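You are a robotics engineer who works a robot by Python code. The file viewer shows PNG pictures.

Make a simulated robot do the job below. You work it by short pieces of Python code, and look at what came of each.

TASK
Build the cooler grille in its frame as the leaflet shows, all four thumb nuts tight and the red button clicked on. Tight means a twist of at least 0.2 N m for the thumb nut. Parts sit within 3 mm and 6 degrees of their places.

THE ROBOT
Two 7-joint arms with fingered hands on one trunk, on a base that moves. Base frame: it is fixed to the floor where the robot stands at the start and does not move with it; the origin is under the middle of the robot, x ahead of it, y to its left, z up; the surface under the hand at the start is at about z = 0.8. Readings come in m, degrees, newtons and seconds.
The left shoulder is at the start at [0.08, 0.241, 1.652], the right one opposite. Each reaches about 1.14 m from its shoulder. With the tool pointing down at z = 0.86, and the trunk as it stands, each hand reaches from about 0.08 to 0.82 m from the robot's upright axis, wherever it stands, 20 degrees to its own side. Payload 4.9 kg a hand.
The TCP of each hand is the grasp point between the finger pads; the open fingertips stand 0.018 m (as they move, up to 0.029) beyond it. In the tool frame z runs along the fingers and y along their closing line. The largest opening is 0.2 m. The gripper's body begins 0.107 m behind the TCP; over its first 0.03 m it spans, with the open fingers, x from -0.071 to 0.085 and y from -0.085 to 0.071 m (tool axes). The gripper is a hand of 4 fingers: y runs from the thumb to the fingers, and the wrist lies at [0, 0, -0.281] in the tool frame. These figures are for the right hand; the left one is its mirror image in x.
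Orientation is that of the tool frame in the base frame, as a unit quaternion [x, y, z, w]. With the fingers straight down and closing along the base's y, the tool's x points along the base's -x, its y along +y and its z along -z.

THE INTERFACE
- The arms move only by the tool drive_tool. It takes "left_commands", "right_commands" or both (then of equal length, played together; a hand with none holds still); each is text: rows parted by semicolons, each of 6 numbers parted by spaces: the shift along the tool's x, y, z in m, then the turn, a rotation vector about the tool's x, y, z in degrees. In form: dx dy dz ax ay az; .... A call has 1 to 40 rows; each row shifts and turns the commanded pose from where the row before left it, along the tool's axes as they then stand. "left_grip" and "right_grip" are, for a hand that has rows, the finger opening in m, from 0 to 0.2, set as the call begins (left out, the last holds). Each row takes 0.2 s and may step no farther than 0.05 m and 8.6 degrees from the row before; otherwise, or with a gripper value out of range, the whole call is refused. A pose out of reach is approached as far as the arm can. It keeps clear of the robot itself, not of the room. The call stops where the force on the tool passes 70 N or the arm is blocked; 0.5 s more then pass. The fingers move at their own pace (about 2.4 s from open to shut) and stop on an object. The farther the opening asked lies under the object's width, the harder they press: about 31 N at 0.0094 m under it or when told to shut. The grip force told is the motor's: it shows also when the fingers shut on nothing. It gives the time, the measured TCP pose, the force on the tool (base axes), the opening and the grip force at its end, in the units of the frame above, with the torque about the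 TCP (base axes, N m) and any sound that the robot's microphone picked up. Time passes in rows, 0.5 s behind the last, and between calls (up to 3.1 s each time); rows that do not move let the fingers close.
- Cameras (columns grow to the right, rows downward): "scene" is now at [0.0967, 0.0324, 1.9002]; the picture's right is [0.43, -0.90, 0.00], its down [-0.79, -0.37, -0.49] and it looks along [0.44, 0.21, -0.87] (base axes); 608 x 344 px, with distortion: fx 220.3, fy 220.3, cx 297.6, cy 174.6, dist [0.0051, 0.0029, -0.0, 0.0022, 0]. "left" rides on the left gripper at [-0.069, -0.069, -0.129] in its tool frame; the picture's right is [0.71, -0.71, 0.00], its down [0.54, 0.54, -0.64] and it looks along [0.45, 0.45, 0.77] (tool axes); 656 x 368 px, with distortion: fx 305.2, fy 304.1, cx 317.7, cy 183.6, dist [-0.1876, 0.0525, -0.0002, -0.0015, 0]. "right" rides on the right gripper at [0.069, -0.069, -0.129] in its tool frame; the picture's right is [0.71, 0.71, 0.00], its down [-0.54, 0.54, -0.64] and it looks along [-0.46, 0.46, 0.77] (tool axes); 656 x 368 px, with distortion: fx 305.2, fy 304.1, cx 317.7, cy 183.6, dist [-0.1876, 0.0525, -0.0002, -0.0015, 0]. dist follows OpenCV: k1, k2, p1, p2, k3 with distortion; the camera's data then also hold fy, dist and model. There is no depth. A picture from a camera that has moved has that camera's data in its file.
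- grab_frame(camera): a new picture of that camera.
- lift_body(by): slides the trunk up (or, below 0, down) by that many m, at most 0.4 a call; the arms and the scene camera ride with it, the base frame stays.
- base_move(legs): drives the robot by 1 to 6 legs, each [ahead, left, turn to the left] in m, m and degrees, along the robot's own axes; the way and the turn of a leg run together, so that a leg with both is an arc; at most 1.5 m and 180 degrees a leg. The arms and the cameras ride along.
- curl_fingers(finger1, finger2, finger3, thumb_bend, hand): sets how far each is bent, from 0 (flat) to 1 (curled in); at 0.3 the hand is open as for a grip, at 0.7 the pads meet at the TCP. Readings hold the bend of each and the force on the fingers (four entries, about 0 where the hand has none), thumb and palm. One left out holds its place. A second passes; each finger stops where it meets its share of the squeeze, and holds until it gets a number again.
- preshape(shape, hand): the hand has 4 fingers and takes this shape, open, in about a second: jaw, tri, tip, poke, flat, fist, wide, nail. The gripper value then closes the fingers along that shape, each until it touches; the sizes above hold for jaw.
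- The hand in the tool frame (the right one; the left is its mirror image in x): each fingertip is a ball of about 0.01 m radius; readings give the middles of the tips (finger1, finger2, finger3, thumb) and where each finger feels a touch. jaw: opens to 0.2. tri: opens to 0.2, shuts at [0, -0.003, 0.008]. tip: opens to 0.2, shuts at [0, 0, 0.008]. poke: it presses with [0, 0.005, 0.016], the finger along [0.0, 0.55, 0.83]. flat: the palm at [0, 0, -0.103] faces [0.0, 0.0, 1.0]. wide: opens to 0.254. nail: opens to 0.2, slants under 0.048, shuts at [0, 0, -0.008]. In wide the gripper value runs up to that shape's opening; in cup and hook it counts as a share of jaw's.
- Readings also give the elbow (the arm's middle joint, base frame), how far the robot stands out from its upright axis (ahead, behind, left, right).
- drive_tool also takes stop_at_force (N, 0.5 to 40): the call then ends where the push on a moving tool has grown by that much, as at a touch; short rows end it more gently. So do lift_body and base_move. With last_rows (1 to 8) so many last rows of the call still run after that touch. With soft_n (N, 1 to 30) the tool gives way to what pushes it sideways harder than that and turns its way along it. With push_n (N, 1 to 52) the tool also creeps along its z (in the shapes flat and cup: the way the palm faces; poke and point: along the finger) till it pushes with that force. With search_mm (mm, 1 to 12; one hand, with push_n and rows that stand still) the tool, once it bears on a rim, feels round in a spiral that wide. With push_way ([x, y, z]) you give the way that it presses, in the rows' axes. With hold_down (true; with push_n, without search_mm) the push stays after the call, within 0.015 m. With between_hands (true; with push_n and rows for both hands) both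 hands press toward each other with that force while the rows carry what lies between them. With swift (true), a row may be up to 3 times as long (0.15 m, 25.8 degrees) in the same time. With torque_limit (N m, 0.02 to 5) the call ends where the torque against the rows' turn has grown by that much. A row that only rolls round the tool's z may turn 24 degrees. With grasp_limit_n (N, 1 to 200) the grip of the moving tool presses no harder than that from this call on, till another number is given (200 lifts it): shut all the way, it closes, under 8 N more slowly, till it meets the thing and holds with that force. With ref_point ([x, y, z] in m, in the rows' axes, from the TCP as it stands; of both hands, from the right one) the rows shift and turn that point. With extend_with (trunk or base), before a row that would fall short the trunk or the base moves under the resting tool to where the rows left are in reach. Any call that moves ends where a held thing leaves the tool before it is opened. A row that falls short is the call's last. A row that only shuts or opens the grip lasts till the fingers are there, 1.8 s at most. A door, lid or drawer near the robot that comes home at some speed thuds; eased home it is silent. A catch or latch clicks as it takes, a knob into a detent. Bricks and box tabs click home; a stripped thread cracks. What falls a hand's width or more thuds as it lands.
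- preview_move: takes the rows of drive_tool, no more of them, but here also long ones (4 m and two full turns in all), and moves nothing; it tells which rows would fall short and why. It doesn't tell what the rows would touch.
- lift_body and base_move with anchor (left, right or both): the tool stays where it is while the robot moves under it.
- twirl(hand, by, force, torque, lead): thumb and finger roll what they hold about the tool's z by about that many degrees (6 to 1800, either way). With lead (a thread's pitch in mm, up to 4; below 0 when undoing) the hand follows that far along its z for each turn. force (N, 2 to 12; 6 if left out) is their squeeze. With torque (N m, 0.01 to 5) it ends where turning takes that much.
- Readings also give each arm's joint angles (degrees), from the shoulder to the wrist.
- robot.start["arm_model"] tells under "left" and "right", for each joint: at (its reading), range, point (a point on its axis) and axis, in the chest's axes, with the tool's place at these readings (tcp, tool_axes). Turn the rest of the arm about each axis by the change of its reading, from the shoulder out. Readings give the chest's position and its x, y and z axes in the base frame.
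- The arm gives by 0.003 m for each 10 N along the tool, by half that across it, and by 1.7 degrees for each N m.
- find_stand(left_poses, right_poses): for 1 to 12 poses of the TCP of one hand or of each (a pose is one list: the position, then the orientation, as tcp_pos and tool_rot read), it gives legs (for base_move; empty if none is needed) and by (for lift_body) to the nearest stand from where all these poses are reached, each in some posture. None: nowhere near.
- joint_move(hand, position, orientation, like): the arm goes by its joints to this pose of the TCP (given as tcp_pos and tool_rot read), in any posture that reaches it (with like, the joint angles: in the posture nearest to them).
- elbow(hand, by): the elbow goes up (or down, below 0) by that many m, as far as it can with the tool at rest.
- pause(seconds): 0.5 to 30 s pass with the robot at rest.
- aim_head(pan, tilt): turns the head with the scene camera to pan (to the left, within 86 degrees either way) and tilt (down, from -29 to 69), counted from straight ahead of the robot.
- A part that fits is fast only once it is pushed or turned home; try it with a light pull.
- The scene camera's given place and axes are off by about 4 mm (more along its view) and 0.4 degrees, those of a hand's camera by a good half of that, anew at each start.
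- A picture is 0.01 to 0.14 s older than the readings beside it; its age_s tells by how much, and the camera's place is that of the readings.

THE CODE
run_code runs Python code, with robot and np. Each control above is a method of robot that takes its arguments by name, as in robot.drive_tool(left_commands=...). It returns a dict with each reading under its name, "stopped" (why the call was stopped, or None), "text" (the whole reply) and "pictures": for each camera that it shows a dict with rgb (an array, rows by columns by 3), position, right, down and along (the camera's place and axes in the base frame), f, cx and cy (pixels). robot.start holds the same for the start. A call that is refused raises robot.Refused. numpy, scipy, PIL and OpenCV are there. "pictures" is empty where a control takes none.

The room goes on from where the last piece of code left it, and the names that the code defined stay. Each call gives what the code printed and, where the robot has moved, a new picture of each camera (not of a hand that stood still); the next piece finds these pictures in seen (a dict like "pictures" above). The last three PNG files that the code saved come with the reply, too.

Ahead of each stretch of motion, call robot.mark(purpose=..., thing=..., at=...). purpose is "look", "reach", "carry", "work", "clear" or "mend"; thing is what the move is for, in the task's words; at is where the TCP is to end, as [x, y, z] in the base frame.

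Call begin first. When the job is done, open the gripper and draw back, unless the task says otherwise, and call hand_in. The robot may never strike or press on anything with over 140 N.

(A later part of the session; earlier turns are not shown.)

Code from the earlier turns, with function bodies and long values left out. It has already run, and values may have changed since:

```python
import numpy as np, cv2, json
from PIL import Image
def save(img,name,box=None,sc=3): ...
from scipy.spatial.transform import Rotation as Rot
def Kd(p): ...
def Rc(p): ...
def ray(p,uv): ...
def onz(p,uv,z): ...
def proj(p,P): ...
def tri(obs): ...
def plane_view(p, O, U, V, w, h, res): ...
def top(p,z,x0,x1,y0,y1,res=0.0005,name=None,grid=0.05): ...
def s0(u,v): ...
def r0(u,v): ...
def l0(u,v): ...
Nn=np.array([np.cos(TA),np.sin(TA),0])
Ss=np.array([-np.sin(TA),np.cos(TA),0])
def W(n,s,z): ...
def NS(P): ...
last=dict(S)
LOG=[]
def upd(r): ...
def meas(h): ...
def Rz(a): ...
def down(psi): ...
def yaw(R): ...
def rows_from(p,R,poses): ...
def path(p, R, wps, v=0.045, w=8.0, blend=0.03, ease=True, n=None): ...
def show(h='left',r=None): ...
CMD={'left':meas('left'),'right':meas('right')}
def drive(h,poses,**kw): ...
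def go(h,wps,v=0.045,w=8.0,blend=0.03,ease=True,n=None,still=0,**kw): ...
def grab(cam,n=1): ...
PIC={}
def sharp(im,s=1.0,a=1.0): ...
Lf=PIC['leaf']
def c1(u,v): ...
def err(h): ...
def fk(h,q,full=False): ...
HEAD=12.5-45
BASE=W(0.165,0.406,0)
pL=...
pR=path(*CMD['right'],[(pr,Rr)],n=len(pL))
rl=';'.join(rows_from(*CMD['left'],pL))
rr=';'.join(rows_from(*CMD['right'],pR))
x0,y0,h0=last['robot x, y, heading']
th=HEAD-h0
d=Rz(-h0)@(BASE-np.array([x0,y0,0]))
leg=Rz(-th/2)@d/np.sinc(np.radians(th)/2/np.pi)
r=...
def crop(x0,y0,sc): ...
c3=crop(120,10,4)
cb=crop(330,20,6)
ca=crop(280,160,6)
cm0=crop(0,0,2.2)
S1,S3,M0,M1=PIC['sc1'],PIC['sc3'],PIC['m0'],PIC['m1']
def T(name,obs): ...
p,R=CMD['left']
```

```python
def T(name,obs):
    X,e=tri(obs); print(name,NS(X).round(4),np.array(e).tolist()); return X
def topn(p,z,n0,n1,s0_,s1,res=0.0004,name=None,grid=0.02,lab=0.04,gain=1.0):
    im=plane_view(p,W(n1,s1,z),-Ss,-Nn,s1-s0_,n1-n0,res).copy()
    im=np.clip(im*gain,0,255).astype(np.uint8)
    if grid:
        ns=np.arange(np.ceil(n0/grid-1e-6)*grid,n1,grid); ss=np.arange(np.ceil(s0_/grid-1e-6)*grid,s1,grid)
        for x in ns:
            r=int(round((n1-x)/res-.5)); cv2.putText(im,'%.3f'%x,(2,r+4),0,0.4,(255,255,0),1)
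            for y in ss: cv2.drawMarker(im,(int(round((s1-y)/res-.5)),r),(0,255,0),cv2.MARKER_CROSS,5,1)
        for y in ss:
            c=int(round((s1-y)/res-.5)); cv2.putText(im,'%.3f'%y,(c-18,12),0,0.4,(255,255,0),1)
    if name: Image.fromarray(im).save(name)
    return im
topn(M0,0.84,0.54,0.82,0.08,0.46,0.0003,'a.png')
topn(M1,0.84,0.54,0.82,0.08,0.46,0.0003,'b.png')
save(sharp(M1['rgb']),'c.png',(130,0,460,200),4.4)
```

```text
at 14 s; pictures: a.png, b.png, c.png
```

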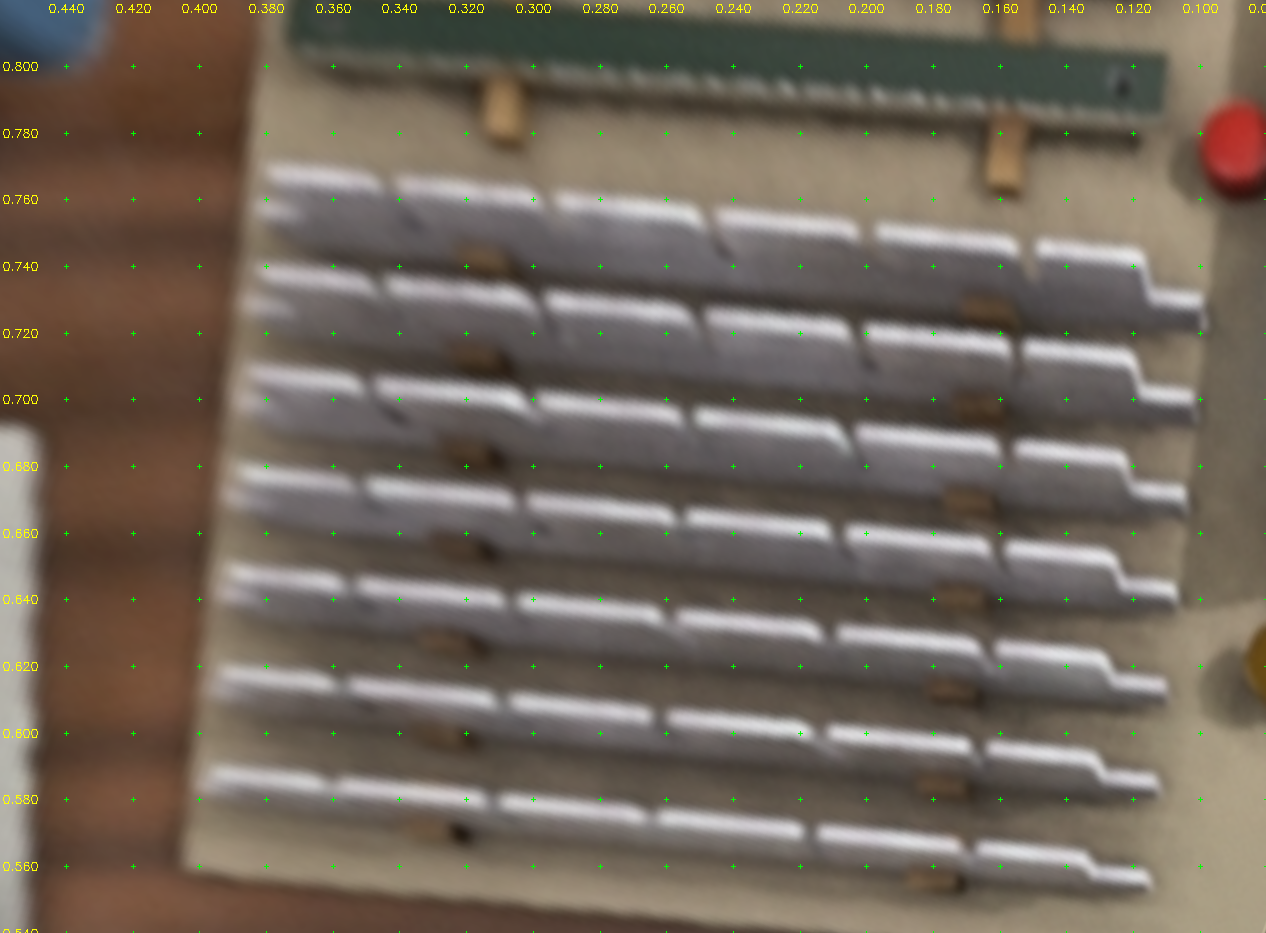

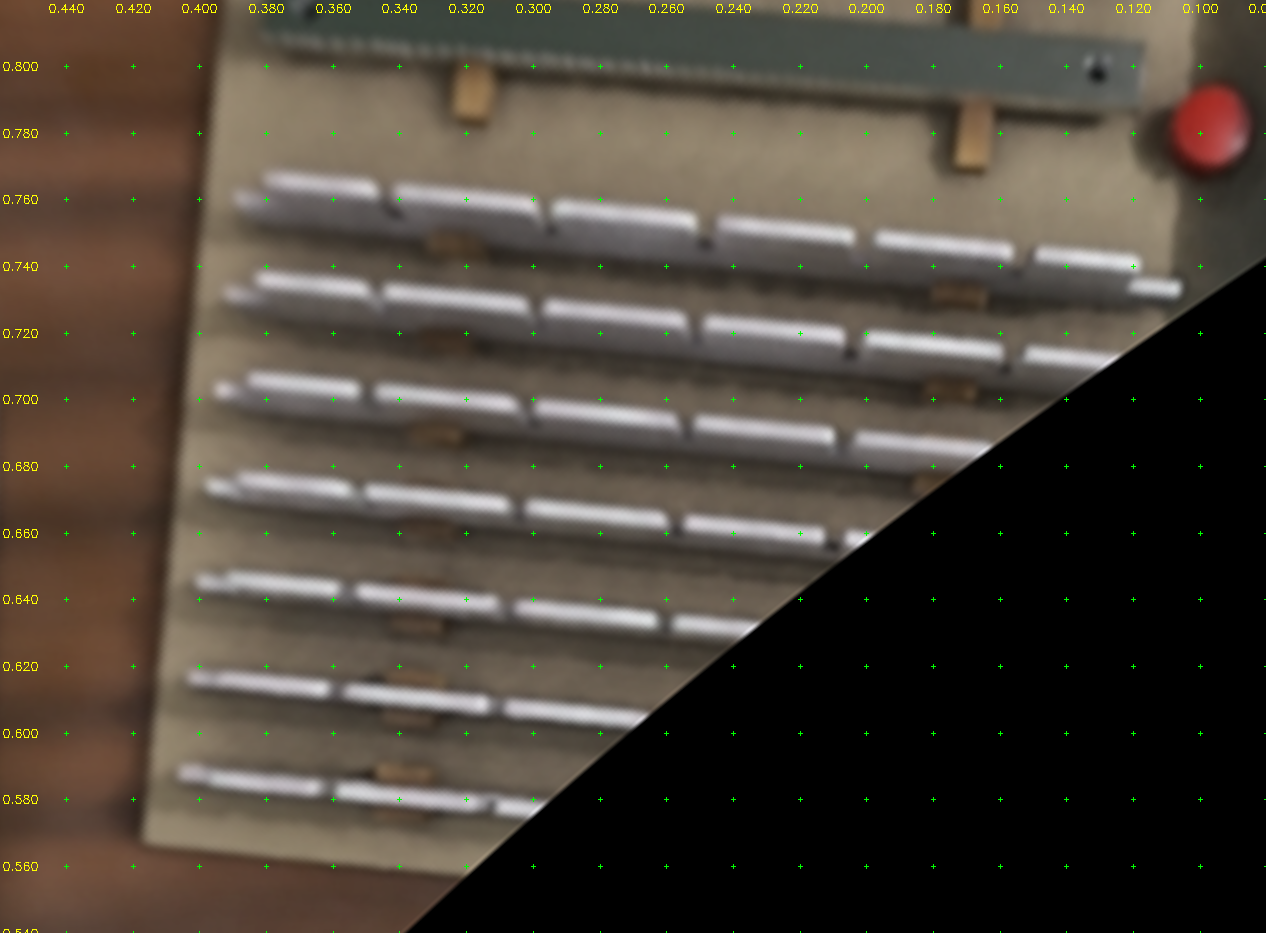

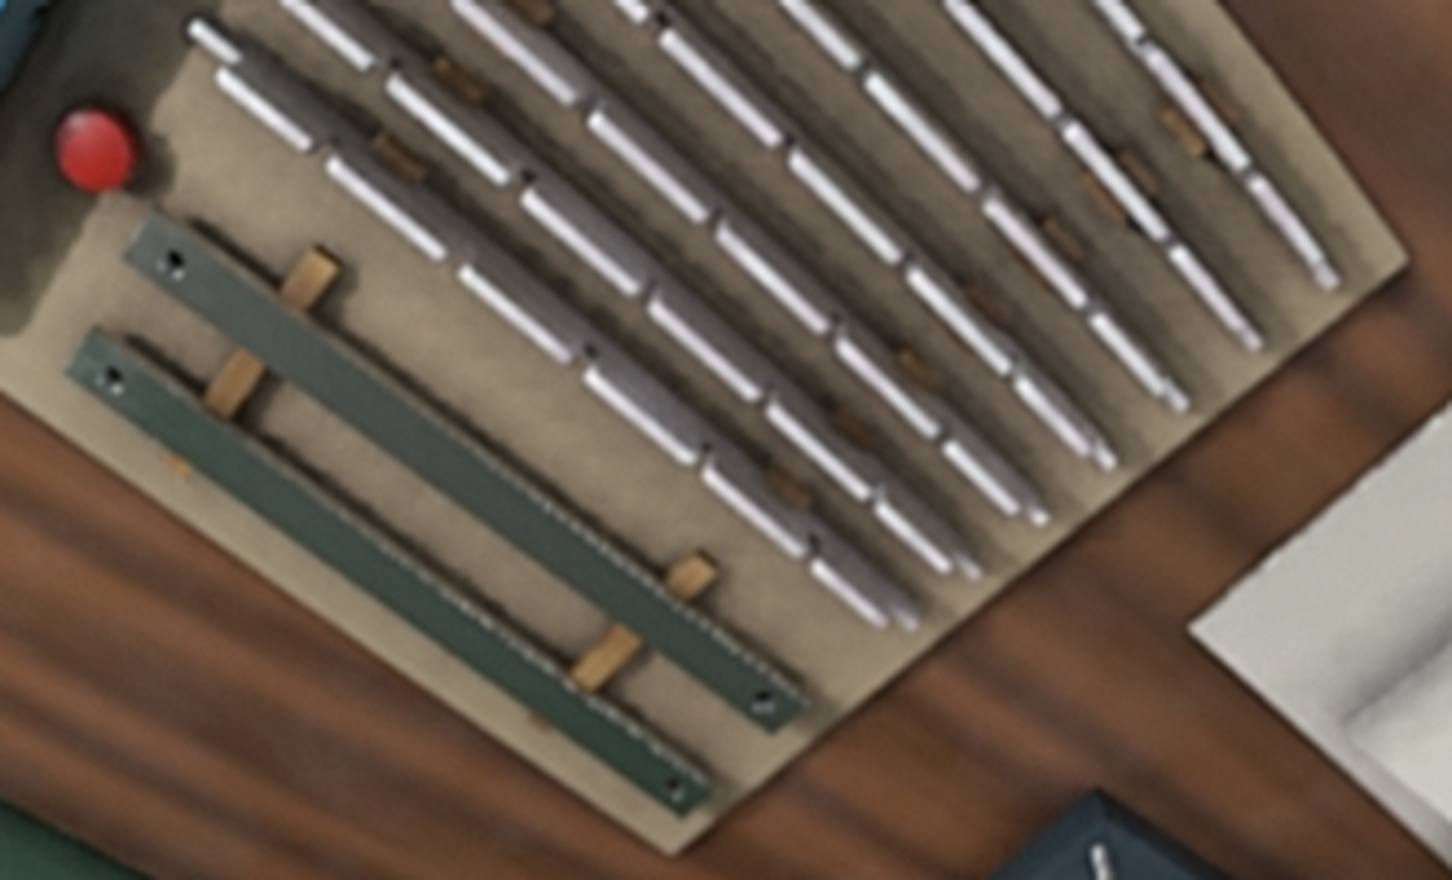

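```python
tgt=W(0.754,0.2477,0.94)
robot.mark(purpose='reach',thing='first long slat',at=list(W(0.754,0.2477,0.843)))
r=go('left',[(tgt,down(-82.9))]); show(); print(err('left'))
PIC['m2']=M2=grab('left',3)
TC=np.array([-0.069,-0.069,-0.129]); RTC=np.array([[0.7071,0.5420,0.4541],[-0.7071,0.5420,0.4541],[0,-0.6422,0.7665]])
u_,s_,v_=np.linalg.svd(RTC);RTC=u_@v_
def toolfromcam(p):
    R=Rc(p)@RTC.T; return p['position']-R@TC,R
def cmpc(p,h='left'):
    a,A=toolfromcam(p); q,Q=CMD[h]; m,M=meas(h)
    print('cam-cmd',((a-q)*1e3).round(1),Rot.from_matrix(A@Q.T).as_rotvec(degrees=True).round(2),'meas-cam',((m-a)*1e3).round(1),Rot.from_matrix(M@A.T).as_rotvec(degrees=True).round(2))
cmpc(M2)
topn(M2,0.84,0.62,0.90,0.08,0.46,0.0003,'a.png')
save(sharp(M2['rgb']),'b.png',None,2.2)
```

```text
left t 15.8 stop None p [0.682  0.4048 0.9394] ns [0.7534 0.2476 0.9394] yaw -82.9 z [-0.     0.003 -1.   ] F [0.5, 0.2, 0.1] T [-0.01, 0.02, -0.03] w 0.1994 g 0.0 j [94.4, -8.9, -78.1, 99.3, -8.8, -97.4, 22.5] elb [0.389 0.449 1.209]
(array([-0.5, -0.2, -0.6]), array([0.16, 0.01, 0.03]))
cam-cmd [-1.6  1.2  0.5] [ 0.24 -0.   -0.03] meas-cam [ 1.1 -1.4 -1.1] [-0.08  0.01  0.06]
at 16 s; pictures: scene, left, a.png, b.png
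```

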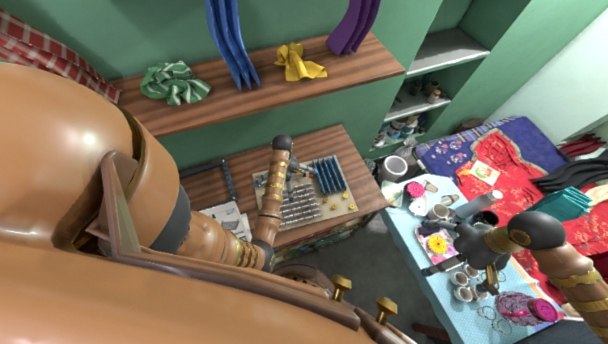

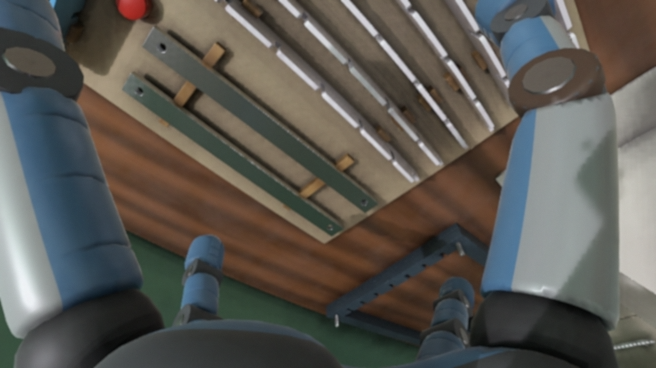

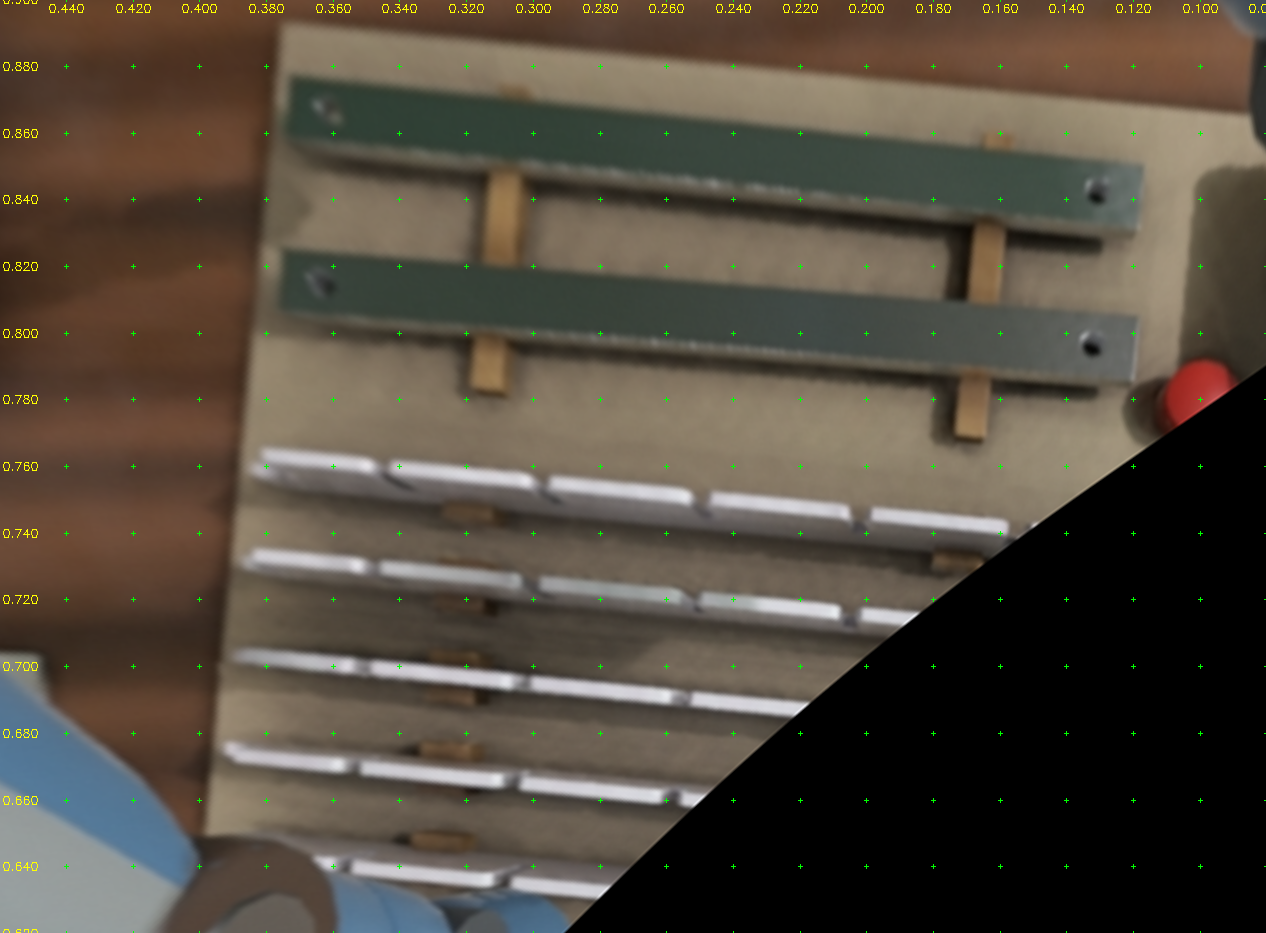

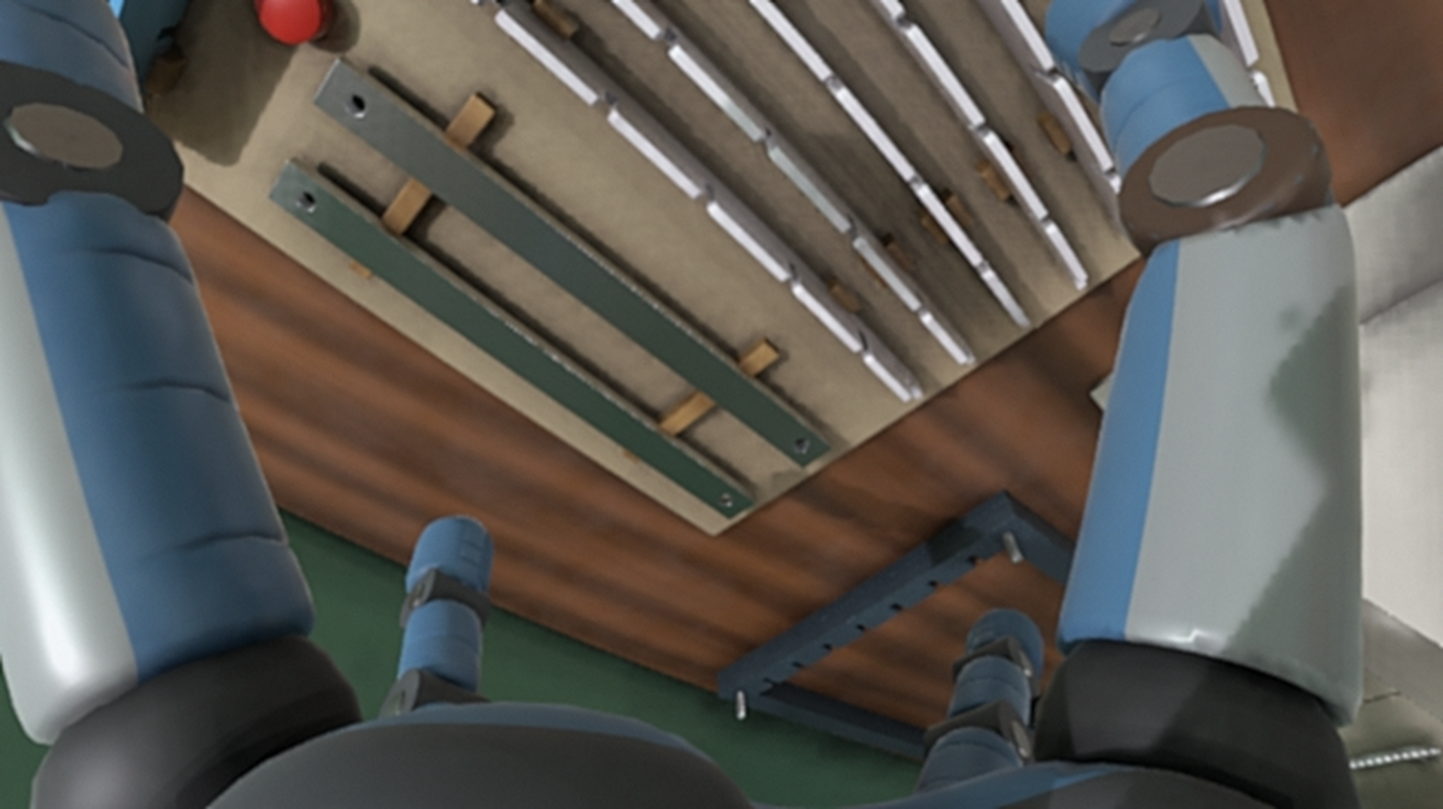

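```python
tgt=W(0.751,0.249,0.88)
r=go('left',[(tgt,down(-82.9))],n=9,still=2,left_grip=0.010); show(); print(err('left')); print(r['left_fingertips'],r['left_bend'])
PIC['m3']=M3=grab('left',3); cmpc(M3)
save(sharp(M3['rgb']),'b.png',None,2.2)
save(sharp(M3['rgb']),'c.png',(240,70,420,230),7)
topn(M3,0.842,0.66,0.84,0.12,0.40,0.0002,'a.png')
```

```text
left t 18.5 stop None p [0.6778 0.4044 0.88  ] ns [0.7493 0.2481 0.88  ] yaw -82.9 z [ 0.  0. -1.] F [0.0, 0.1, 0.4] T [0.02, 0.0, 0.05] w 0.0269 g 0.1 j [85.8, -5.5, -72.3, 91.2, -5.2, -89.2, 26.3] elb [0.399 0.472 1.208]
(array([-1.5, -1.2,  0. ]), array([-0.  , -0.  , -0.04]))
[[-0.1458, 0.0007, -0.0125], [0.0002, 0.0171, 0.0077], [0.1464, -0.0007, -0.0135], [0.0005, -0.0297, 0.0084]] [0.0, 0.67, 0.0, 0.62]
cam-cmd [-0.7  1.1  0.9] [ 0.05 -0.2  -0.15] meas-cam [-0.8 -2.4 -0.9] [-0.05  0.2   0.1 ]
at 19 s; pictures: scene, left, b.png, c.png, a.png
```

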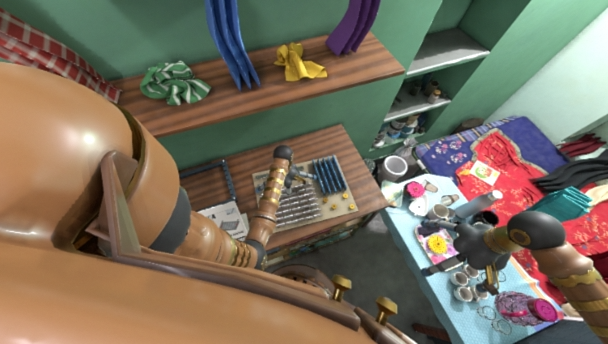

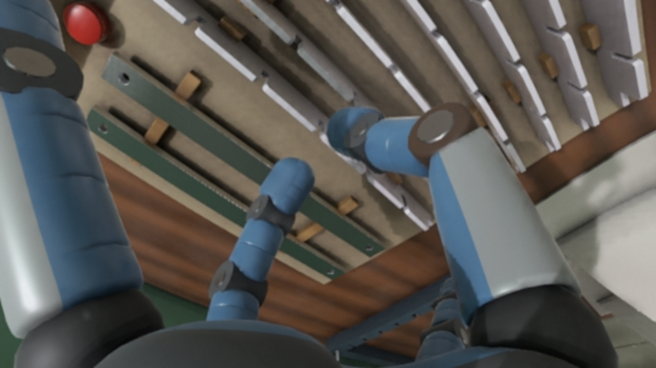

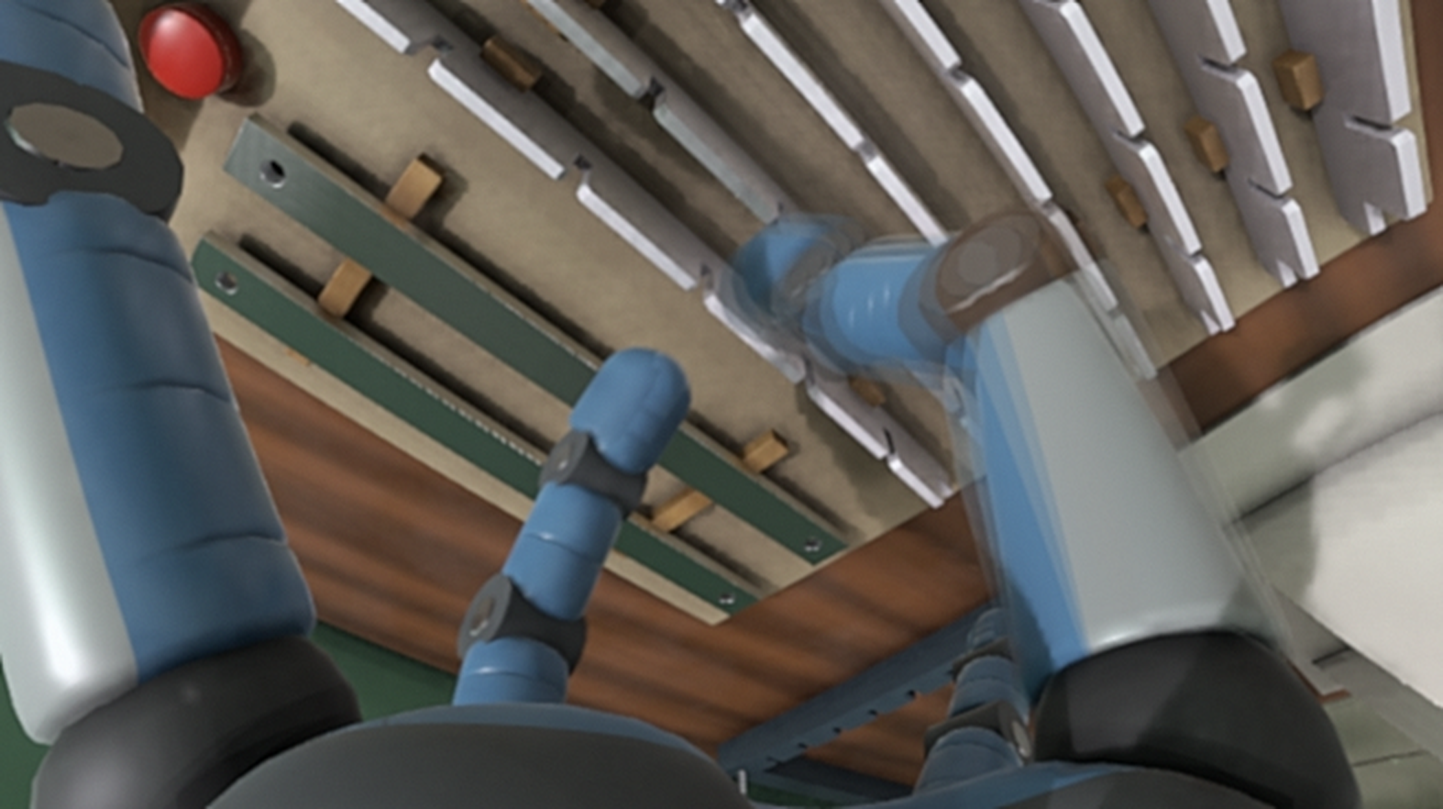

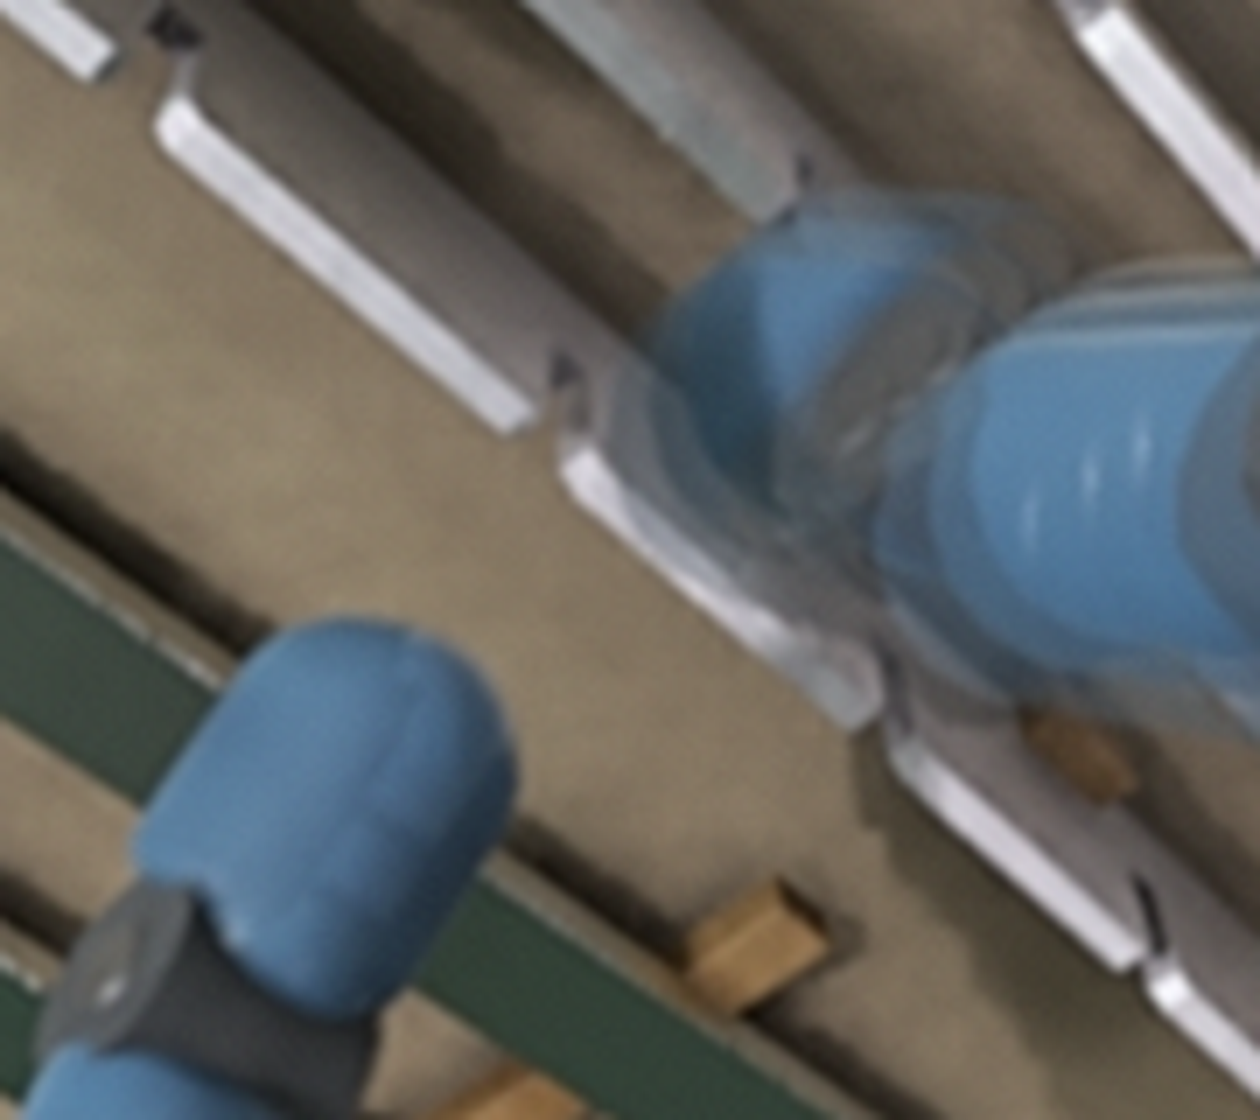

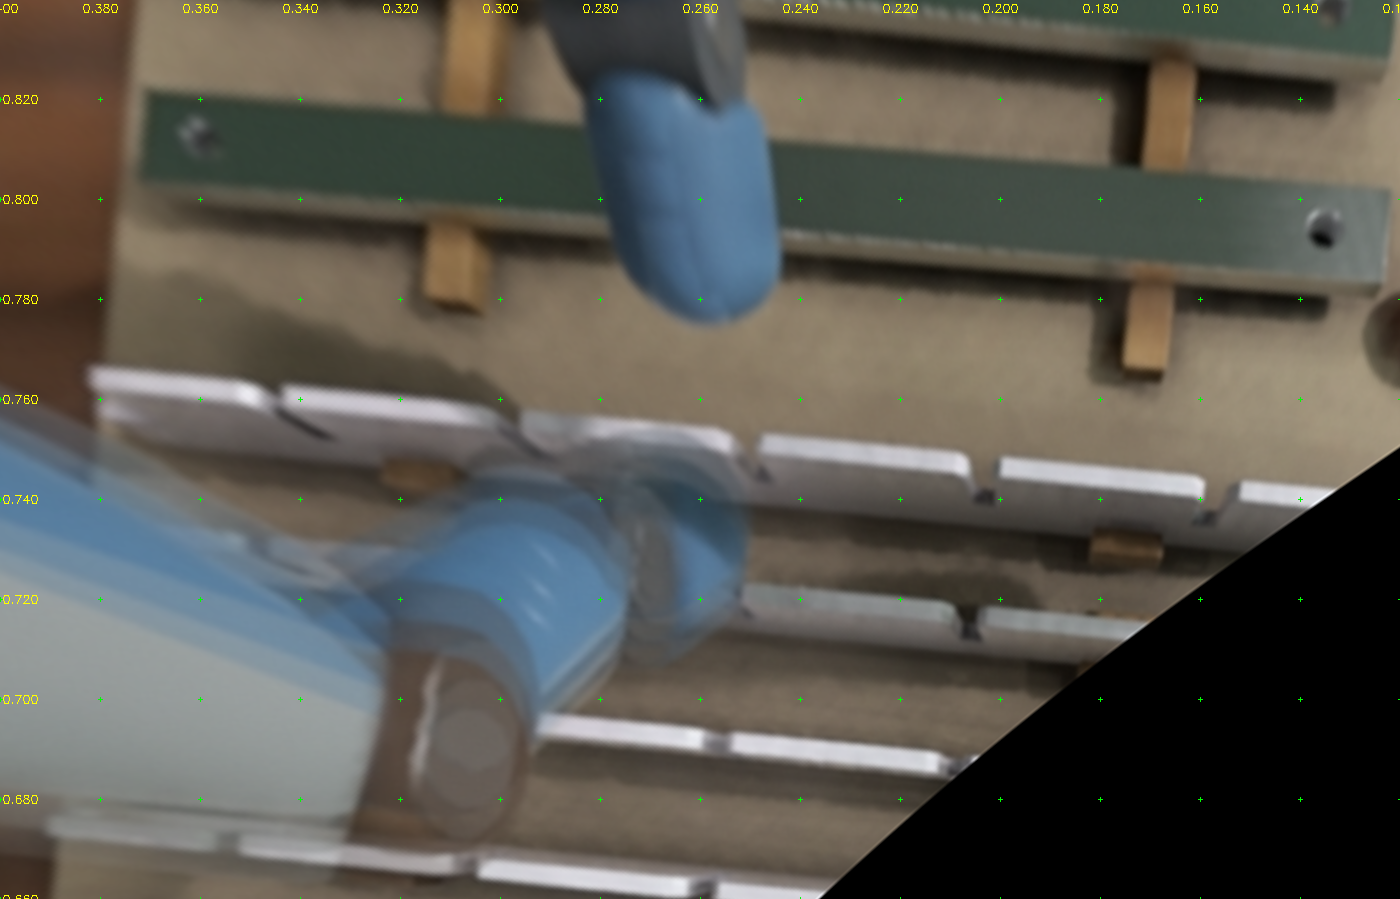

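```python
r=upd(robot.pause(seconds=0.5)); show(); print(r['left_fingertips'],r['left_bend'])
PIC['m3']=M3=grab('left',3); cmpc(M3)
def toolcam(p):
    q=dict(p); q['position']=TC.copy(); q['right'],q['down'],q['along']=RTC.T; return q
def toolview(p,O,U,V,w,h,res,name=None,grid=0.01,marks=()):
    im=plane_view(toolcam(p),O,U,V,w,h,res).copy()
    O=np.array(O,float);U=np.array(U,float);V=np.array(V,float)
    for a in np.arange(0,w,grid):
        cv2.putText(im,'%.0f'%(1e3*((O+a*U)@np.abs(U))),(int(a/res)-10,12),0,0.4,(255,255,0),1)
        for b in np.arange(0,h,grid): cv2.drawMarker(im,(int(a/res),int(b/res)),(0,255,0),cv2.MARKER_CROSS,5,1)
    for b in np.arange(0,h,grid): cv2.putText(im,'%.0f'%(1e3*((O+b*V)@np.abs(V))),(2,int(b/res)+4),0,0.4,(255,255,0),1)
    if name: Image.fromarray(im).save(name)
    return im
toolview(M3,[0,-0.09,-0.12],[0,1,0],[0,0,1],0.18,0.15,0.00015,'a.png')
im=cv2.resize(sharp(M3['rgb'])[70:260,230:460],None,fx=6,fy=6,interpolation=cv2.INTER_CUBIC)
tcam=toolcam(M3)
for t in (r['left_fingertips'][1],r['left_fingertips'][3]):
    t=np.array(t); d=t-TC; d/=np.linalg.norm(d); e1=np.cross(d,[0,0,1]);e1/=np.linalg.norm(e1);e2=np.cross(d,e1)
    for a in np.linspace(0,2*np.pi,40):
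        uv=proj(tcam,t+0.01*(np.cos(a)*e1+np.sin(a)*e2)); cv2.circle(im,(int((uv[0]-230+.5)*6),int((uv[1]-70+.5)*6)),1,(255,0,0),-1)
Image.fromarray(im).save('b.png')
```

```text
left t 19.2 stop None p [0.6778 0.4044 0.8801] ns [0.7493 0.2481 0.8801] yaw -82.9 z [ 0.  0. -1.] F [-0.3, 0.4, -0.9] T [-0.03, 0.0, 0.04] w 0.0128 g 4.9 j [85.8, -5.5, -72.3, 91.2, -5.1, -89.3, 26.3] elb [0.399 0.472 1.208]
[[-0.1439, -0.0003, -0.0109], [-0.0004, 0.0056, 0.003], [0.1432, -0.0002, -0.0113], [0.0006, -0.012, 0.0045]] [0.0, 0.72, 0.0, 0.67]
cam-cmd [-0.7  1.1  0.9] [ 0.05 -0.2  -0.15] meas-cam [-0.8 -2.4 -0.8] [-0.05  0.2   0.1 ]
at 19 s; pictures: scene, a.png, b.png
```

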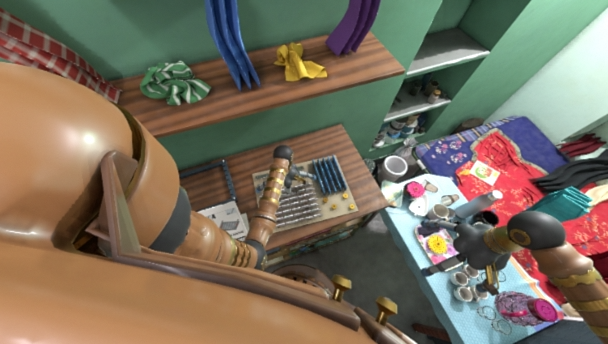

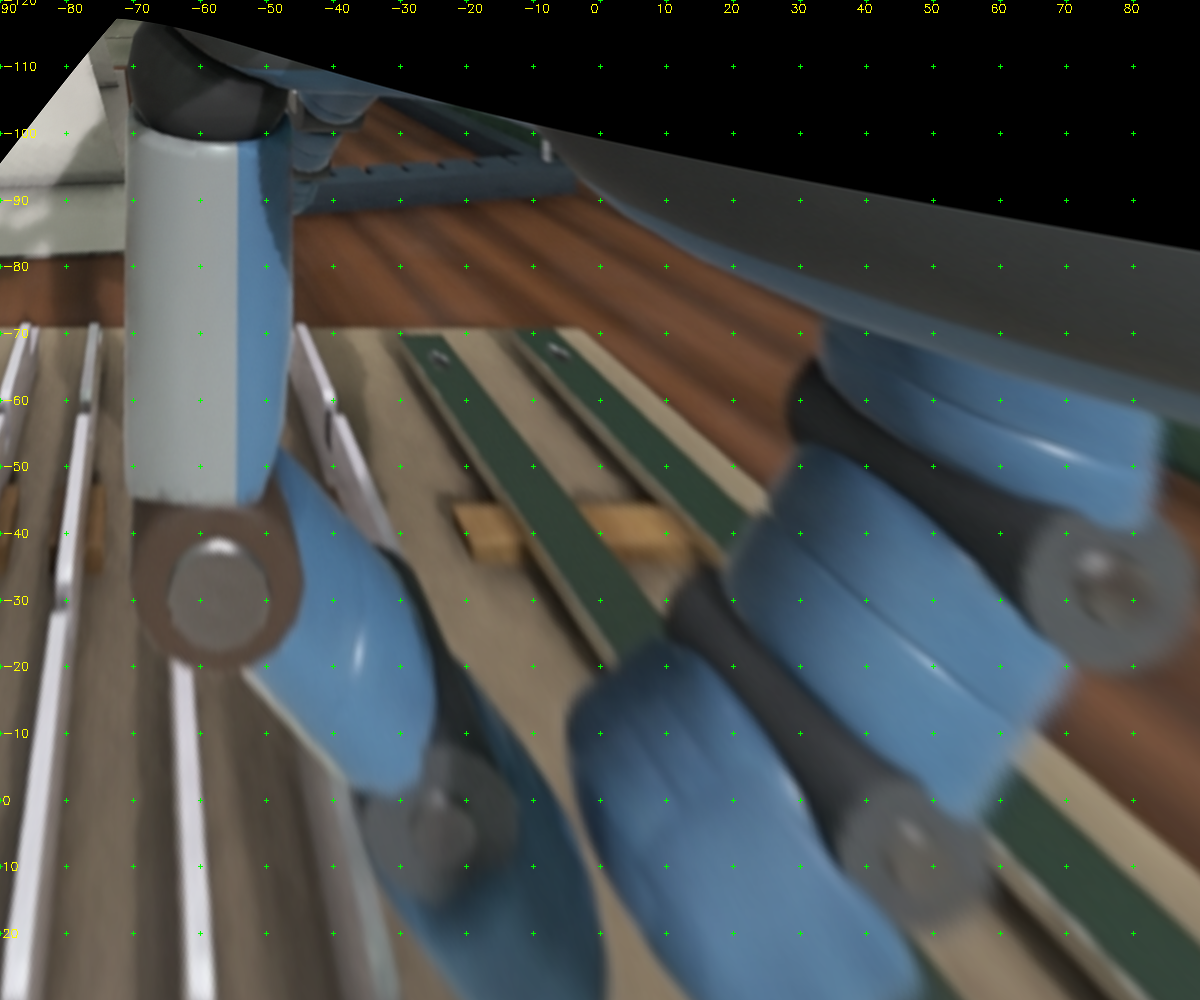

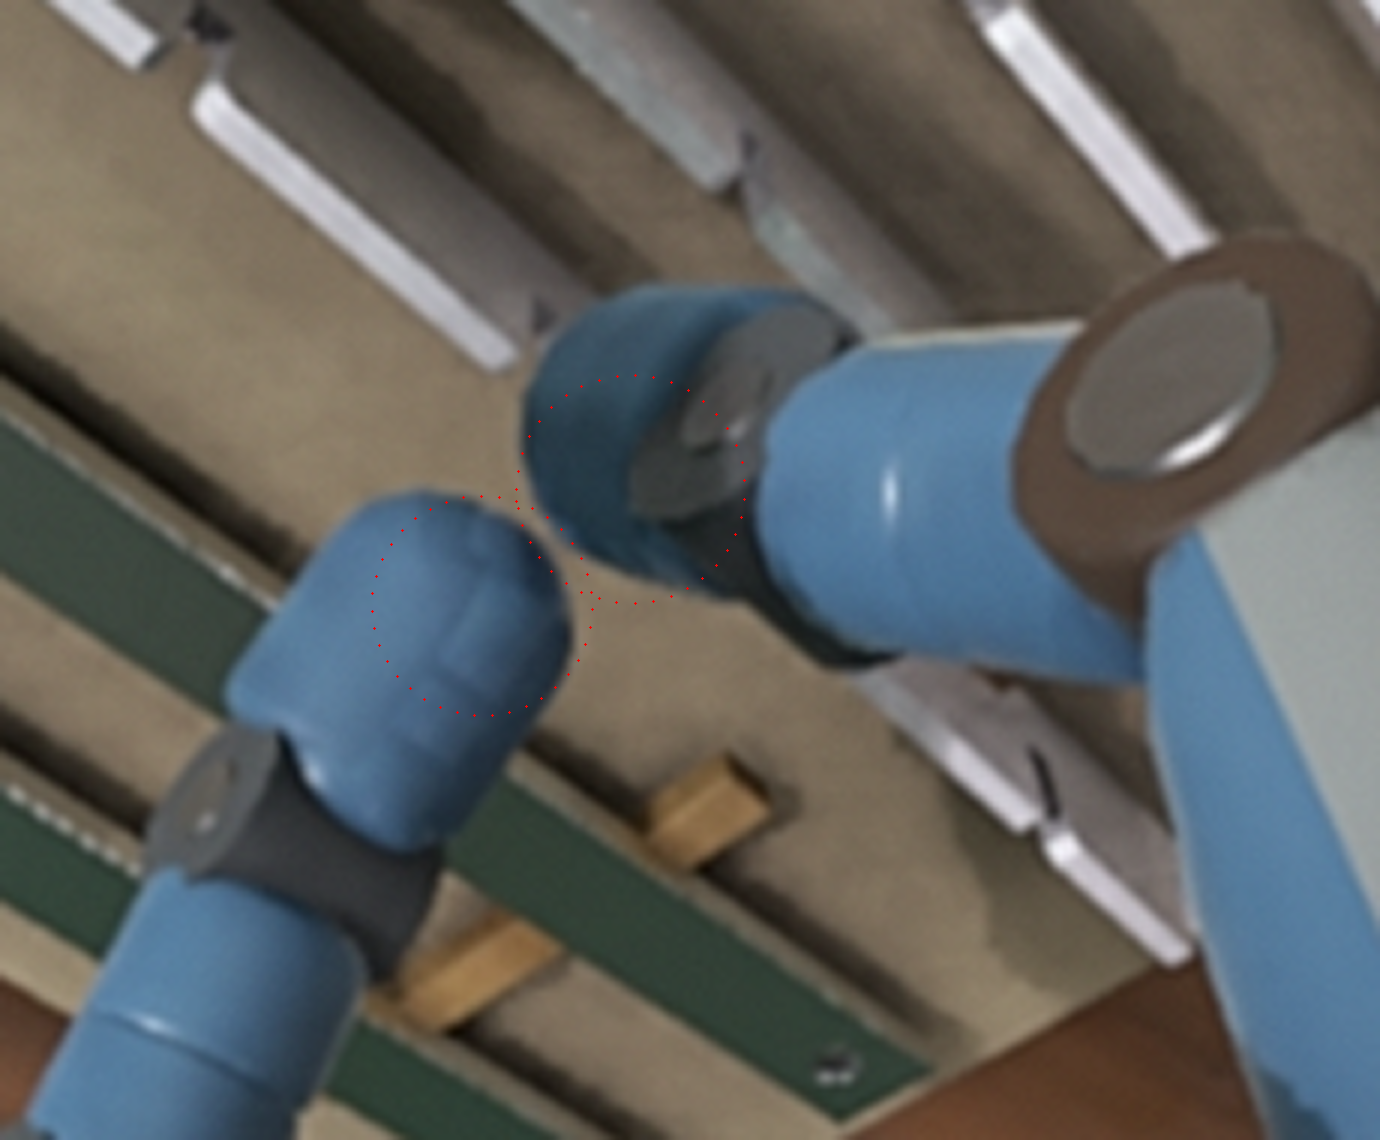

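```python
r=robot.grab_frame(camera='left'); print(r['text'])
p=r['pictures']['left']
im=cv2.resize(sharp(p['rgb'])[70:260,230:460],None,fx=6,fy=6,interpolation=cv2.INTER_CUBIC)
def balls(im,tips,x0,y0,sc,rad=0.01):
    for t in tips:
        t=np.array(t); d=t-TC; d/=np.linalg.norm(d); e1=np.cross(d,[0,0,1]);e1/=np.linalg.norm(e1);e2=np.cross(d,e1)
        for a in np.linspace(0,2*np.pi,40):
            uv=proj(tcam,t+rad*(np.cos(a)*e1+np.sin(a)*e2)); cv2.circle(im,(int((uv[0]-x0+.5)*sc),int((uv[1]-y0+.5)*sc)),1,(255,0,0),-1)
balls(im,[(0,0.015,0.008),(0,-0.015,0.008)],230,70,6)
Image.fromarray(im).save('b.png')
```

```text
taken
at 19 s; pictures: b.png
```

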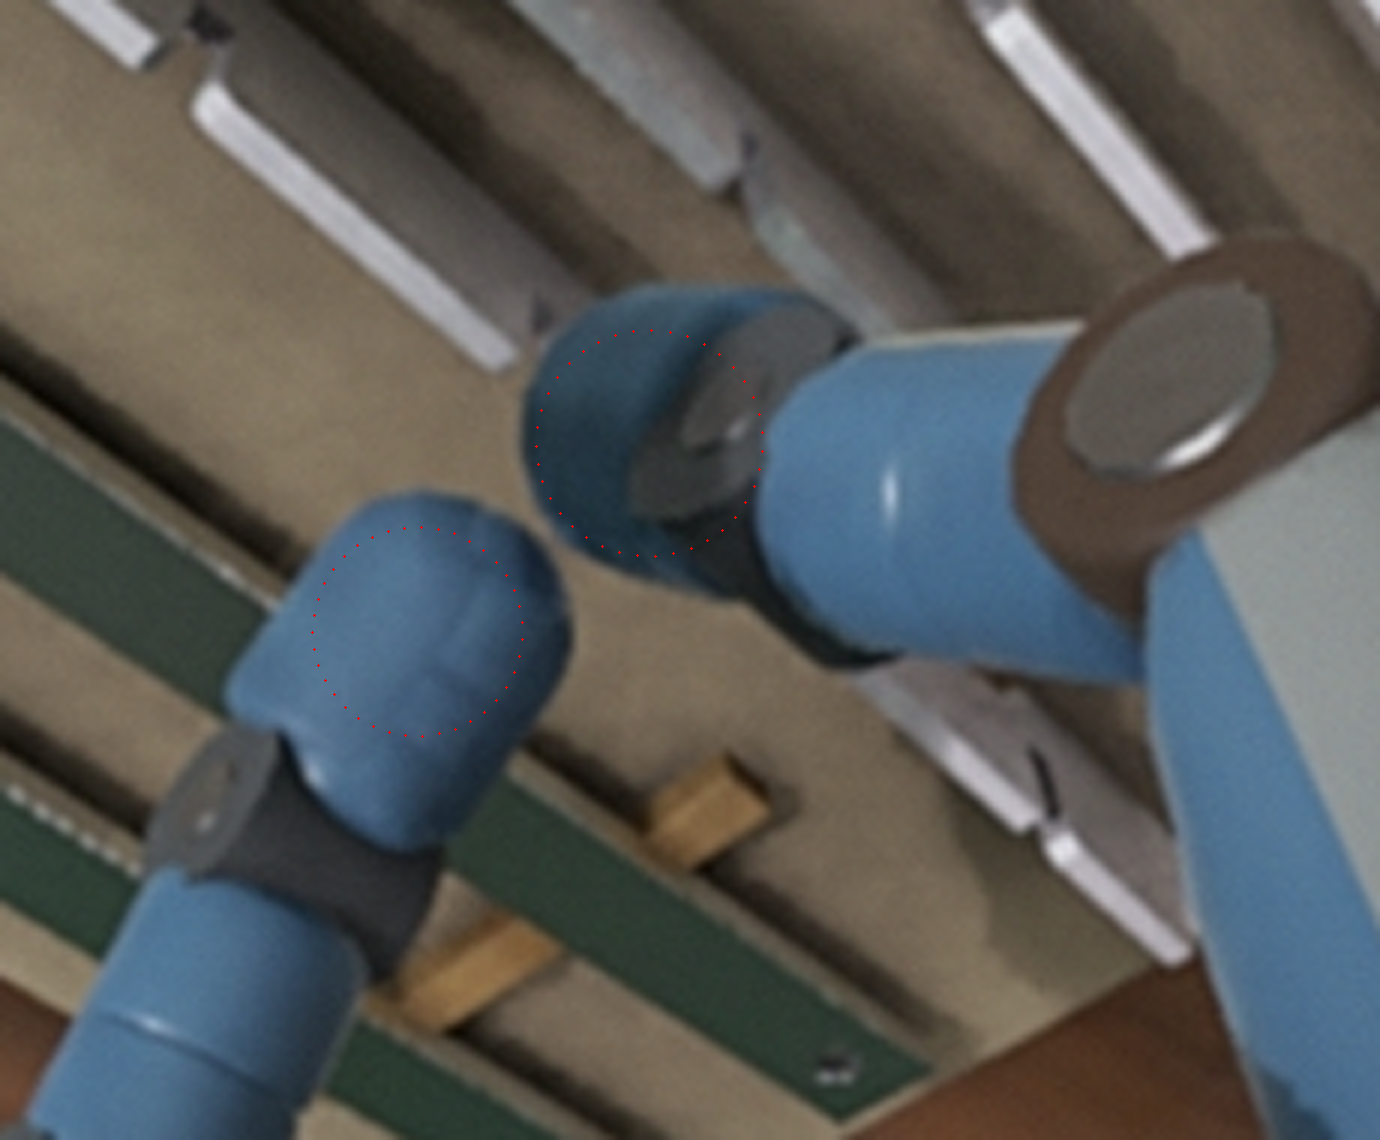

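```python
print(last['text'])
r=upd(robot.pause(seconds=0.5)); print(r['text'])
```

```text
time_s: 19.2
left_tcp_pos: [0.6778, 0.4044, 0.8801]
left_tool_rot: [0.662, 0.749, 0.0, 0.0]
left_ft_force: [-0.3, 0.4, -0.9]
left_mean force: [0.16, 0.06, 0.41]
left_torque: [-0.03, 0.0, 0.04]
left_width: 0.0128
left_grip_force: 4.9
left_shape: tip
left_bend: [0.0, 0.72, 0.0, 0.67]
left_finger forces: [0.1, 0.0, 0.0, 0.1, 0.0, 0.0]
left_fingertips: [[-0.1439, -0.0003, -0.0109], [-0.0004, 0.0056, 0.003], [0.1432, -0.0002, -0.0113], [0.0006, -0.012, 0.0045]]
left_joint angles: [85.8, -5.5, -72.3, 91.2, -5.1, -89.3, 26.3]
left_elbow: [0.2868, 0.5475, 1.2081]
right_tcp_pos: [0.2326, -0.0943, 1.1496]
right_tool_rot: [0.557, 0.83, -0.001, 0.001]
right_ft_force: [-0.6, 0.7, 0.1]
right_mean force: [-0.23, -0.26, 0.34]
right_torque: [0.04, -0.02, 0.02]
right_width: 0.1999
right_grip_force: 0.0
right_shape: jaw
right_bend: [0.3, 0.3, 0.3, 0.3]
right_finger forces: [0.1, 0.1, 0.0, 0.0, 0.0, 0.1]
right_fingertips: [[0.1093, 0.0005, 0.0077], [-0.0001, 0.109, 0.0081], [-0.1091, -0.0005, 0.0083], [-0.0001, -0.1097, 0.0087]]
right_joint angles: [92.6, 62.2, -113.4, 133.4, 54.2, -93.7, -9.7]
right_elbow: [-0.1814, -0.1469, 1.4276]
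trunk travel left (down, up): [-0.67, 0.17]
robot x, y, heading: [0.0776, 0.4385, -32.9]
stands out: [0.63, 0.3, 0.426, 0.724]
chest position: [0.0799, 0.4332, 1.652]
chest axes: [[0.8396, -0.5432, -0.0024], [0.5432, 0.8396, 0.0014], [0.0013, -0.0025, 1.0]]
head pan, tilt: [25.3, 60.4]
time_s: 19.7
left_tcp_pos: [0.6778, 0.4044, 0.8801]
left_tool_rot: [0.662, 0.749, 0.0, 0.0]
left_ft_force: [0.8, -1.0, 0.0]
left_mean force: [-0.24, 0.13, 0.32]
left_torque: [0.03, 0.01, 0.01]
left_width: 0.0126
left_grip_force: 10.8
left_shape: tip
left_bend: [0.11, 0.73, 0.11, 0.67]
left_finger forces: [0.0, 0.0, 0.0, 0.1, 0.0, 0.0]
left_fingertips: [[-0.1365, -0.0005, -0.0069], [-0.0003, 0.0055, 0.0035], [0.1369, 0.0004, -0.0069], [0.0, -0.0096, 0.0038]]
left_joint angles: [85.8, -5.5, -72.3, 91.2, -5.1, -89.3, 26.3]
left_elbow: [0.2868, 0.5475, 1.2081]
right_tcp_pos: [0.2326, -0.0943, 1.1496]
right_tool_rot: [0.557, 0.83, -0.001, 0.001]
right_ft_force: [-0.4, -0.3, 0.1]
right_mean force: [-0.38, -0.17, 0.21]
right_torque: [-0.01, -0.01, -0.02]
right_width: 0.1999
right_grip_force: 0.0
right_shape: jaw
right_bend: [0.3, 0.3, 0.3, 0.3]
right_finger forces: [0.1, 0.1, 0.0, 0.0, 0.0, 0.0]
right_fingertips: [[0.1093, 0.0005, 0.0077], [-0.0001, 0.109, 0.0081], [-0.1091, -0.0005, 0.0083], [-0.0001, -0.1097, 0.0087]]
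right_joint angles: [92.6, 62.2, -113.4, 133.4, 54.2, -93.7, -9.7]
right_elbow: [-0.1814, -0.1469, 1.4276]
trunk travel left (down, up): [-0.67, 0.17]
robot x, y, heading: [0.0776, 0.4385, -32.9]
stands out: [0.626, 0.3, 0.421, 0.724]
chest position: [0.0799, 0.4332, 1.652]
chest axes: [[0.8396, -0.5432, -0.0024], [0.5432, 0.8396, 0.0014], [0.0013, -0.0025, 1.0]]
head pan, tilt: [25.3, 60.4]
at 20 s; pictures: scene
```

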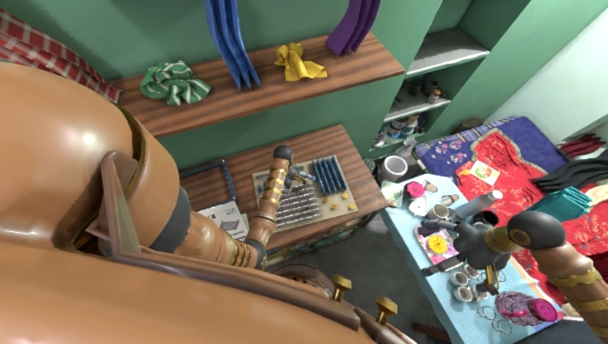

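```python
r=upd(robot.pause(seconds=1.5)); 
def fing(h='left'): print('w',last[h+'_width'],'g',last[h+'_grip_force'],'bend',last[h+'_bend'],'ff',last[h+'_finger forces'],'tips',last[h+'_fingertips'],{k:v for k,v in last.items() if 'touch' in k and k in LOG[-1]})
fing()
p=grab('left',2)
im=cv2.resize(sharp(p['rgb'])[70:260,230:460],None,fx=6,fy=6,interpolation=cv2.INTER_CUBIC)
balls(im,[last['left_fingertips'][1],last['left_fingertips'][3]],230,70,6)
Image.fromarray(im).save('b.png'); save(p['rgb'],'a.png',None,2)
```

```text
w 0.0101 g 0.0 bend [0.0, 0.68, 0.0, 0.68] ff [0.1, 0.0, 0.0, 0.0, 0.1, 0.1] tips [[-0.1461, -0.0001, -0.0137], [-0.0002, 0.0135, 0.0083], [0.1454, 0.0001, -0.0136], [-0.0008, -0.0157, 0.0079]] {}
at 21 s; pictures: scene, b.png, a.png
```

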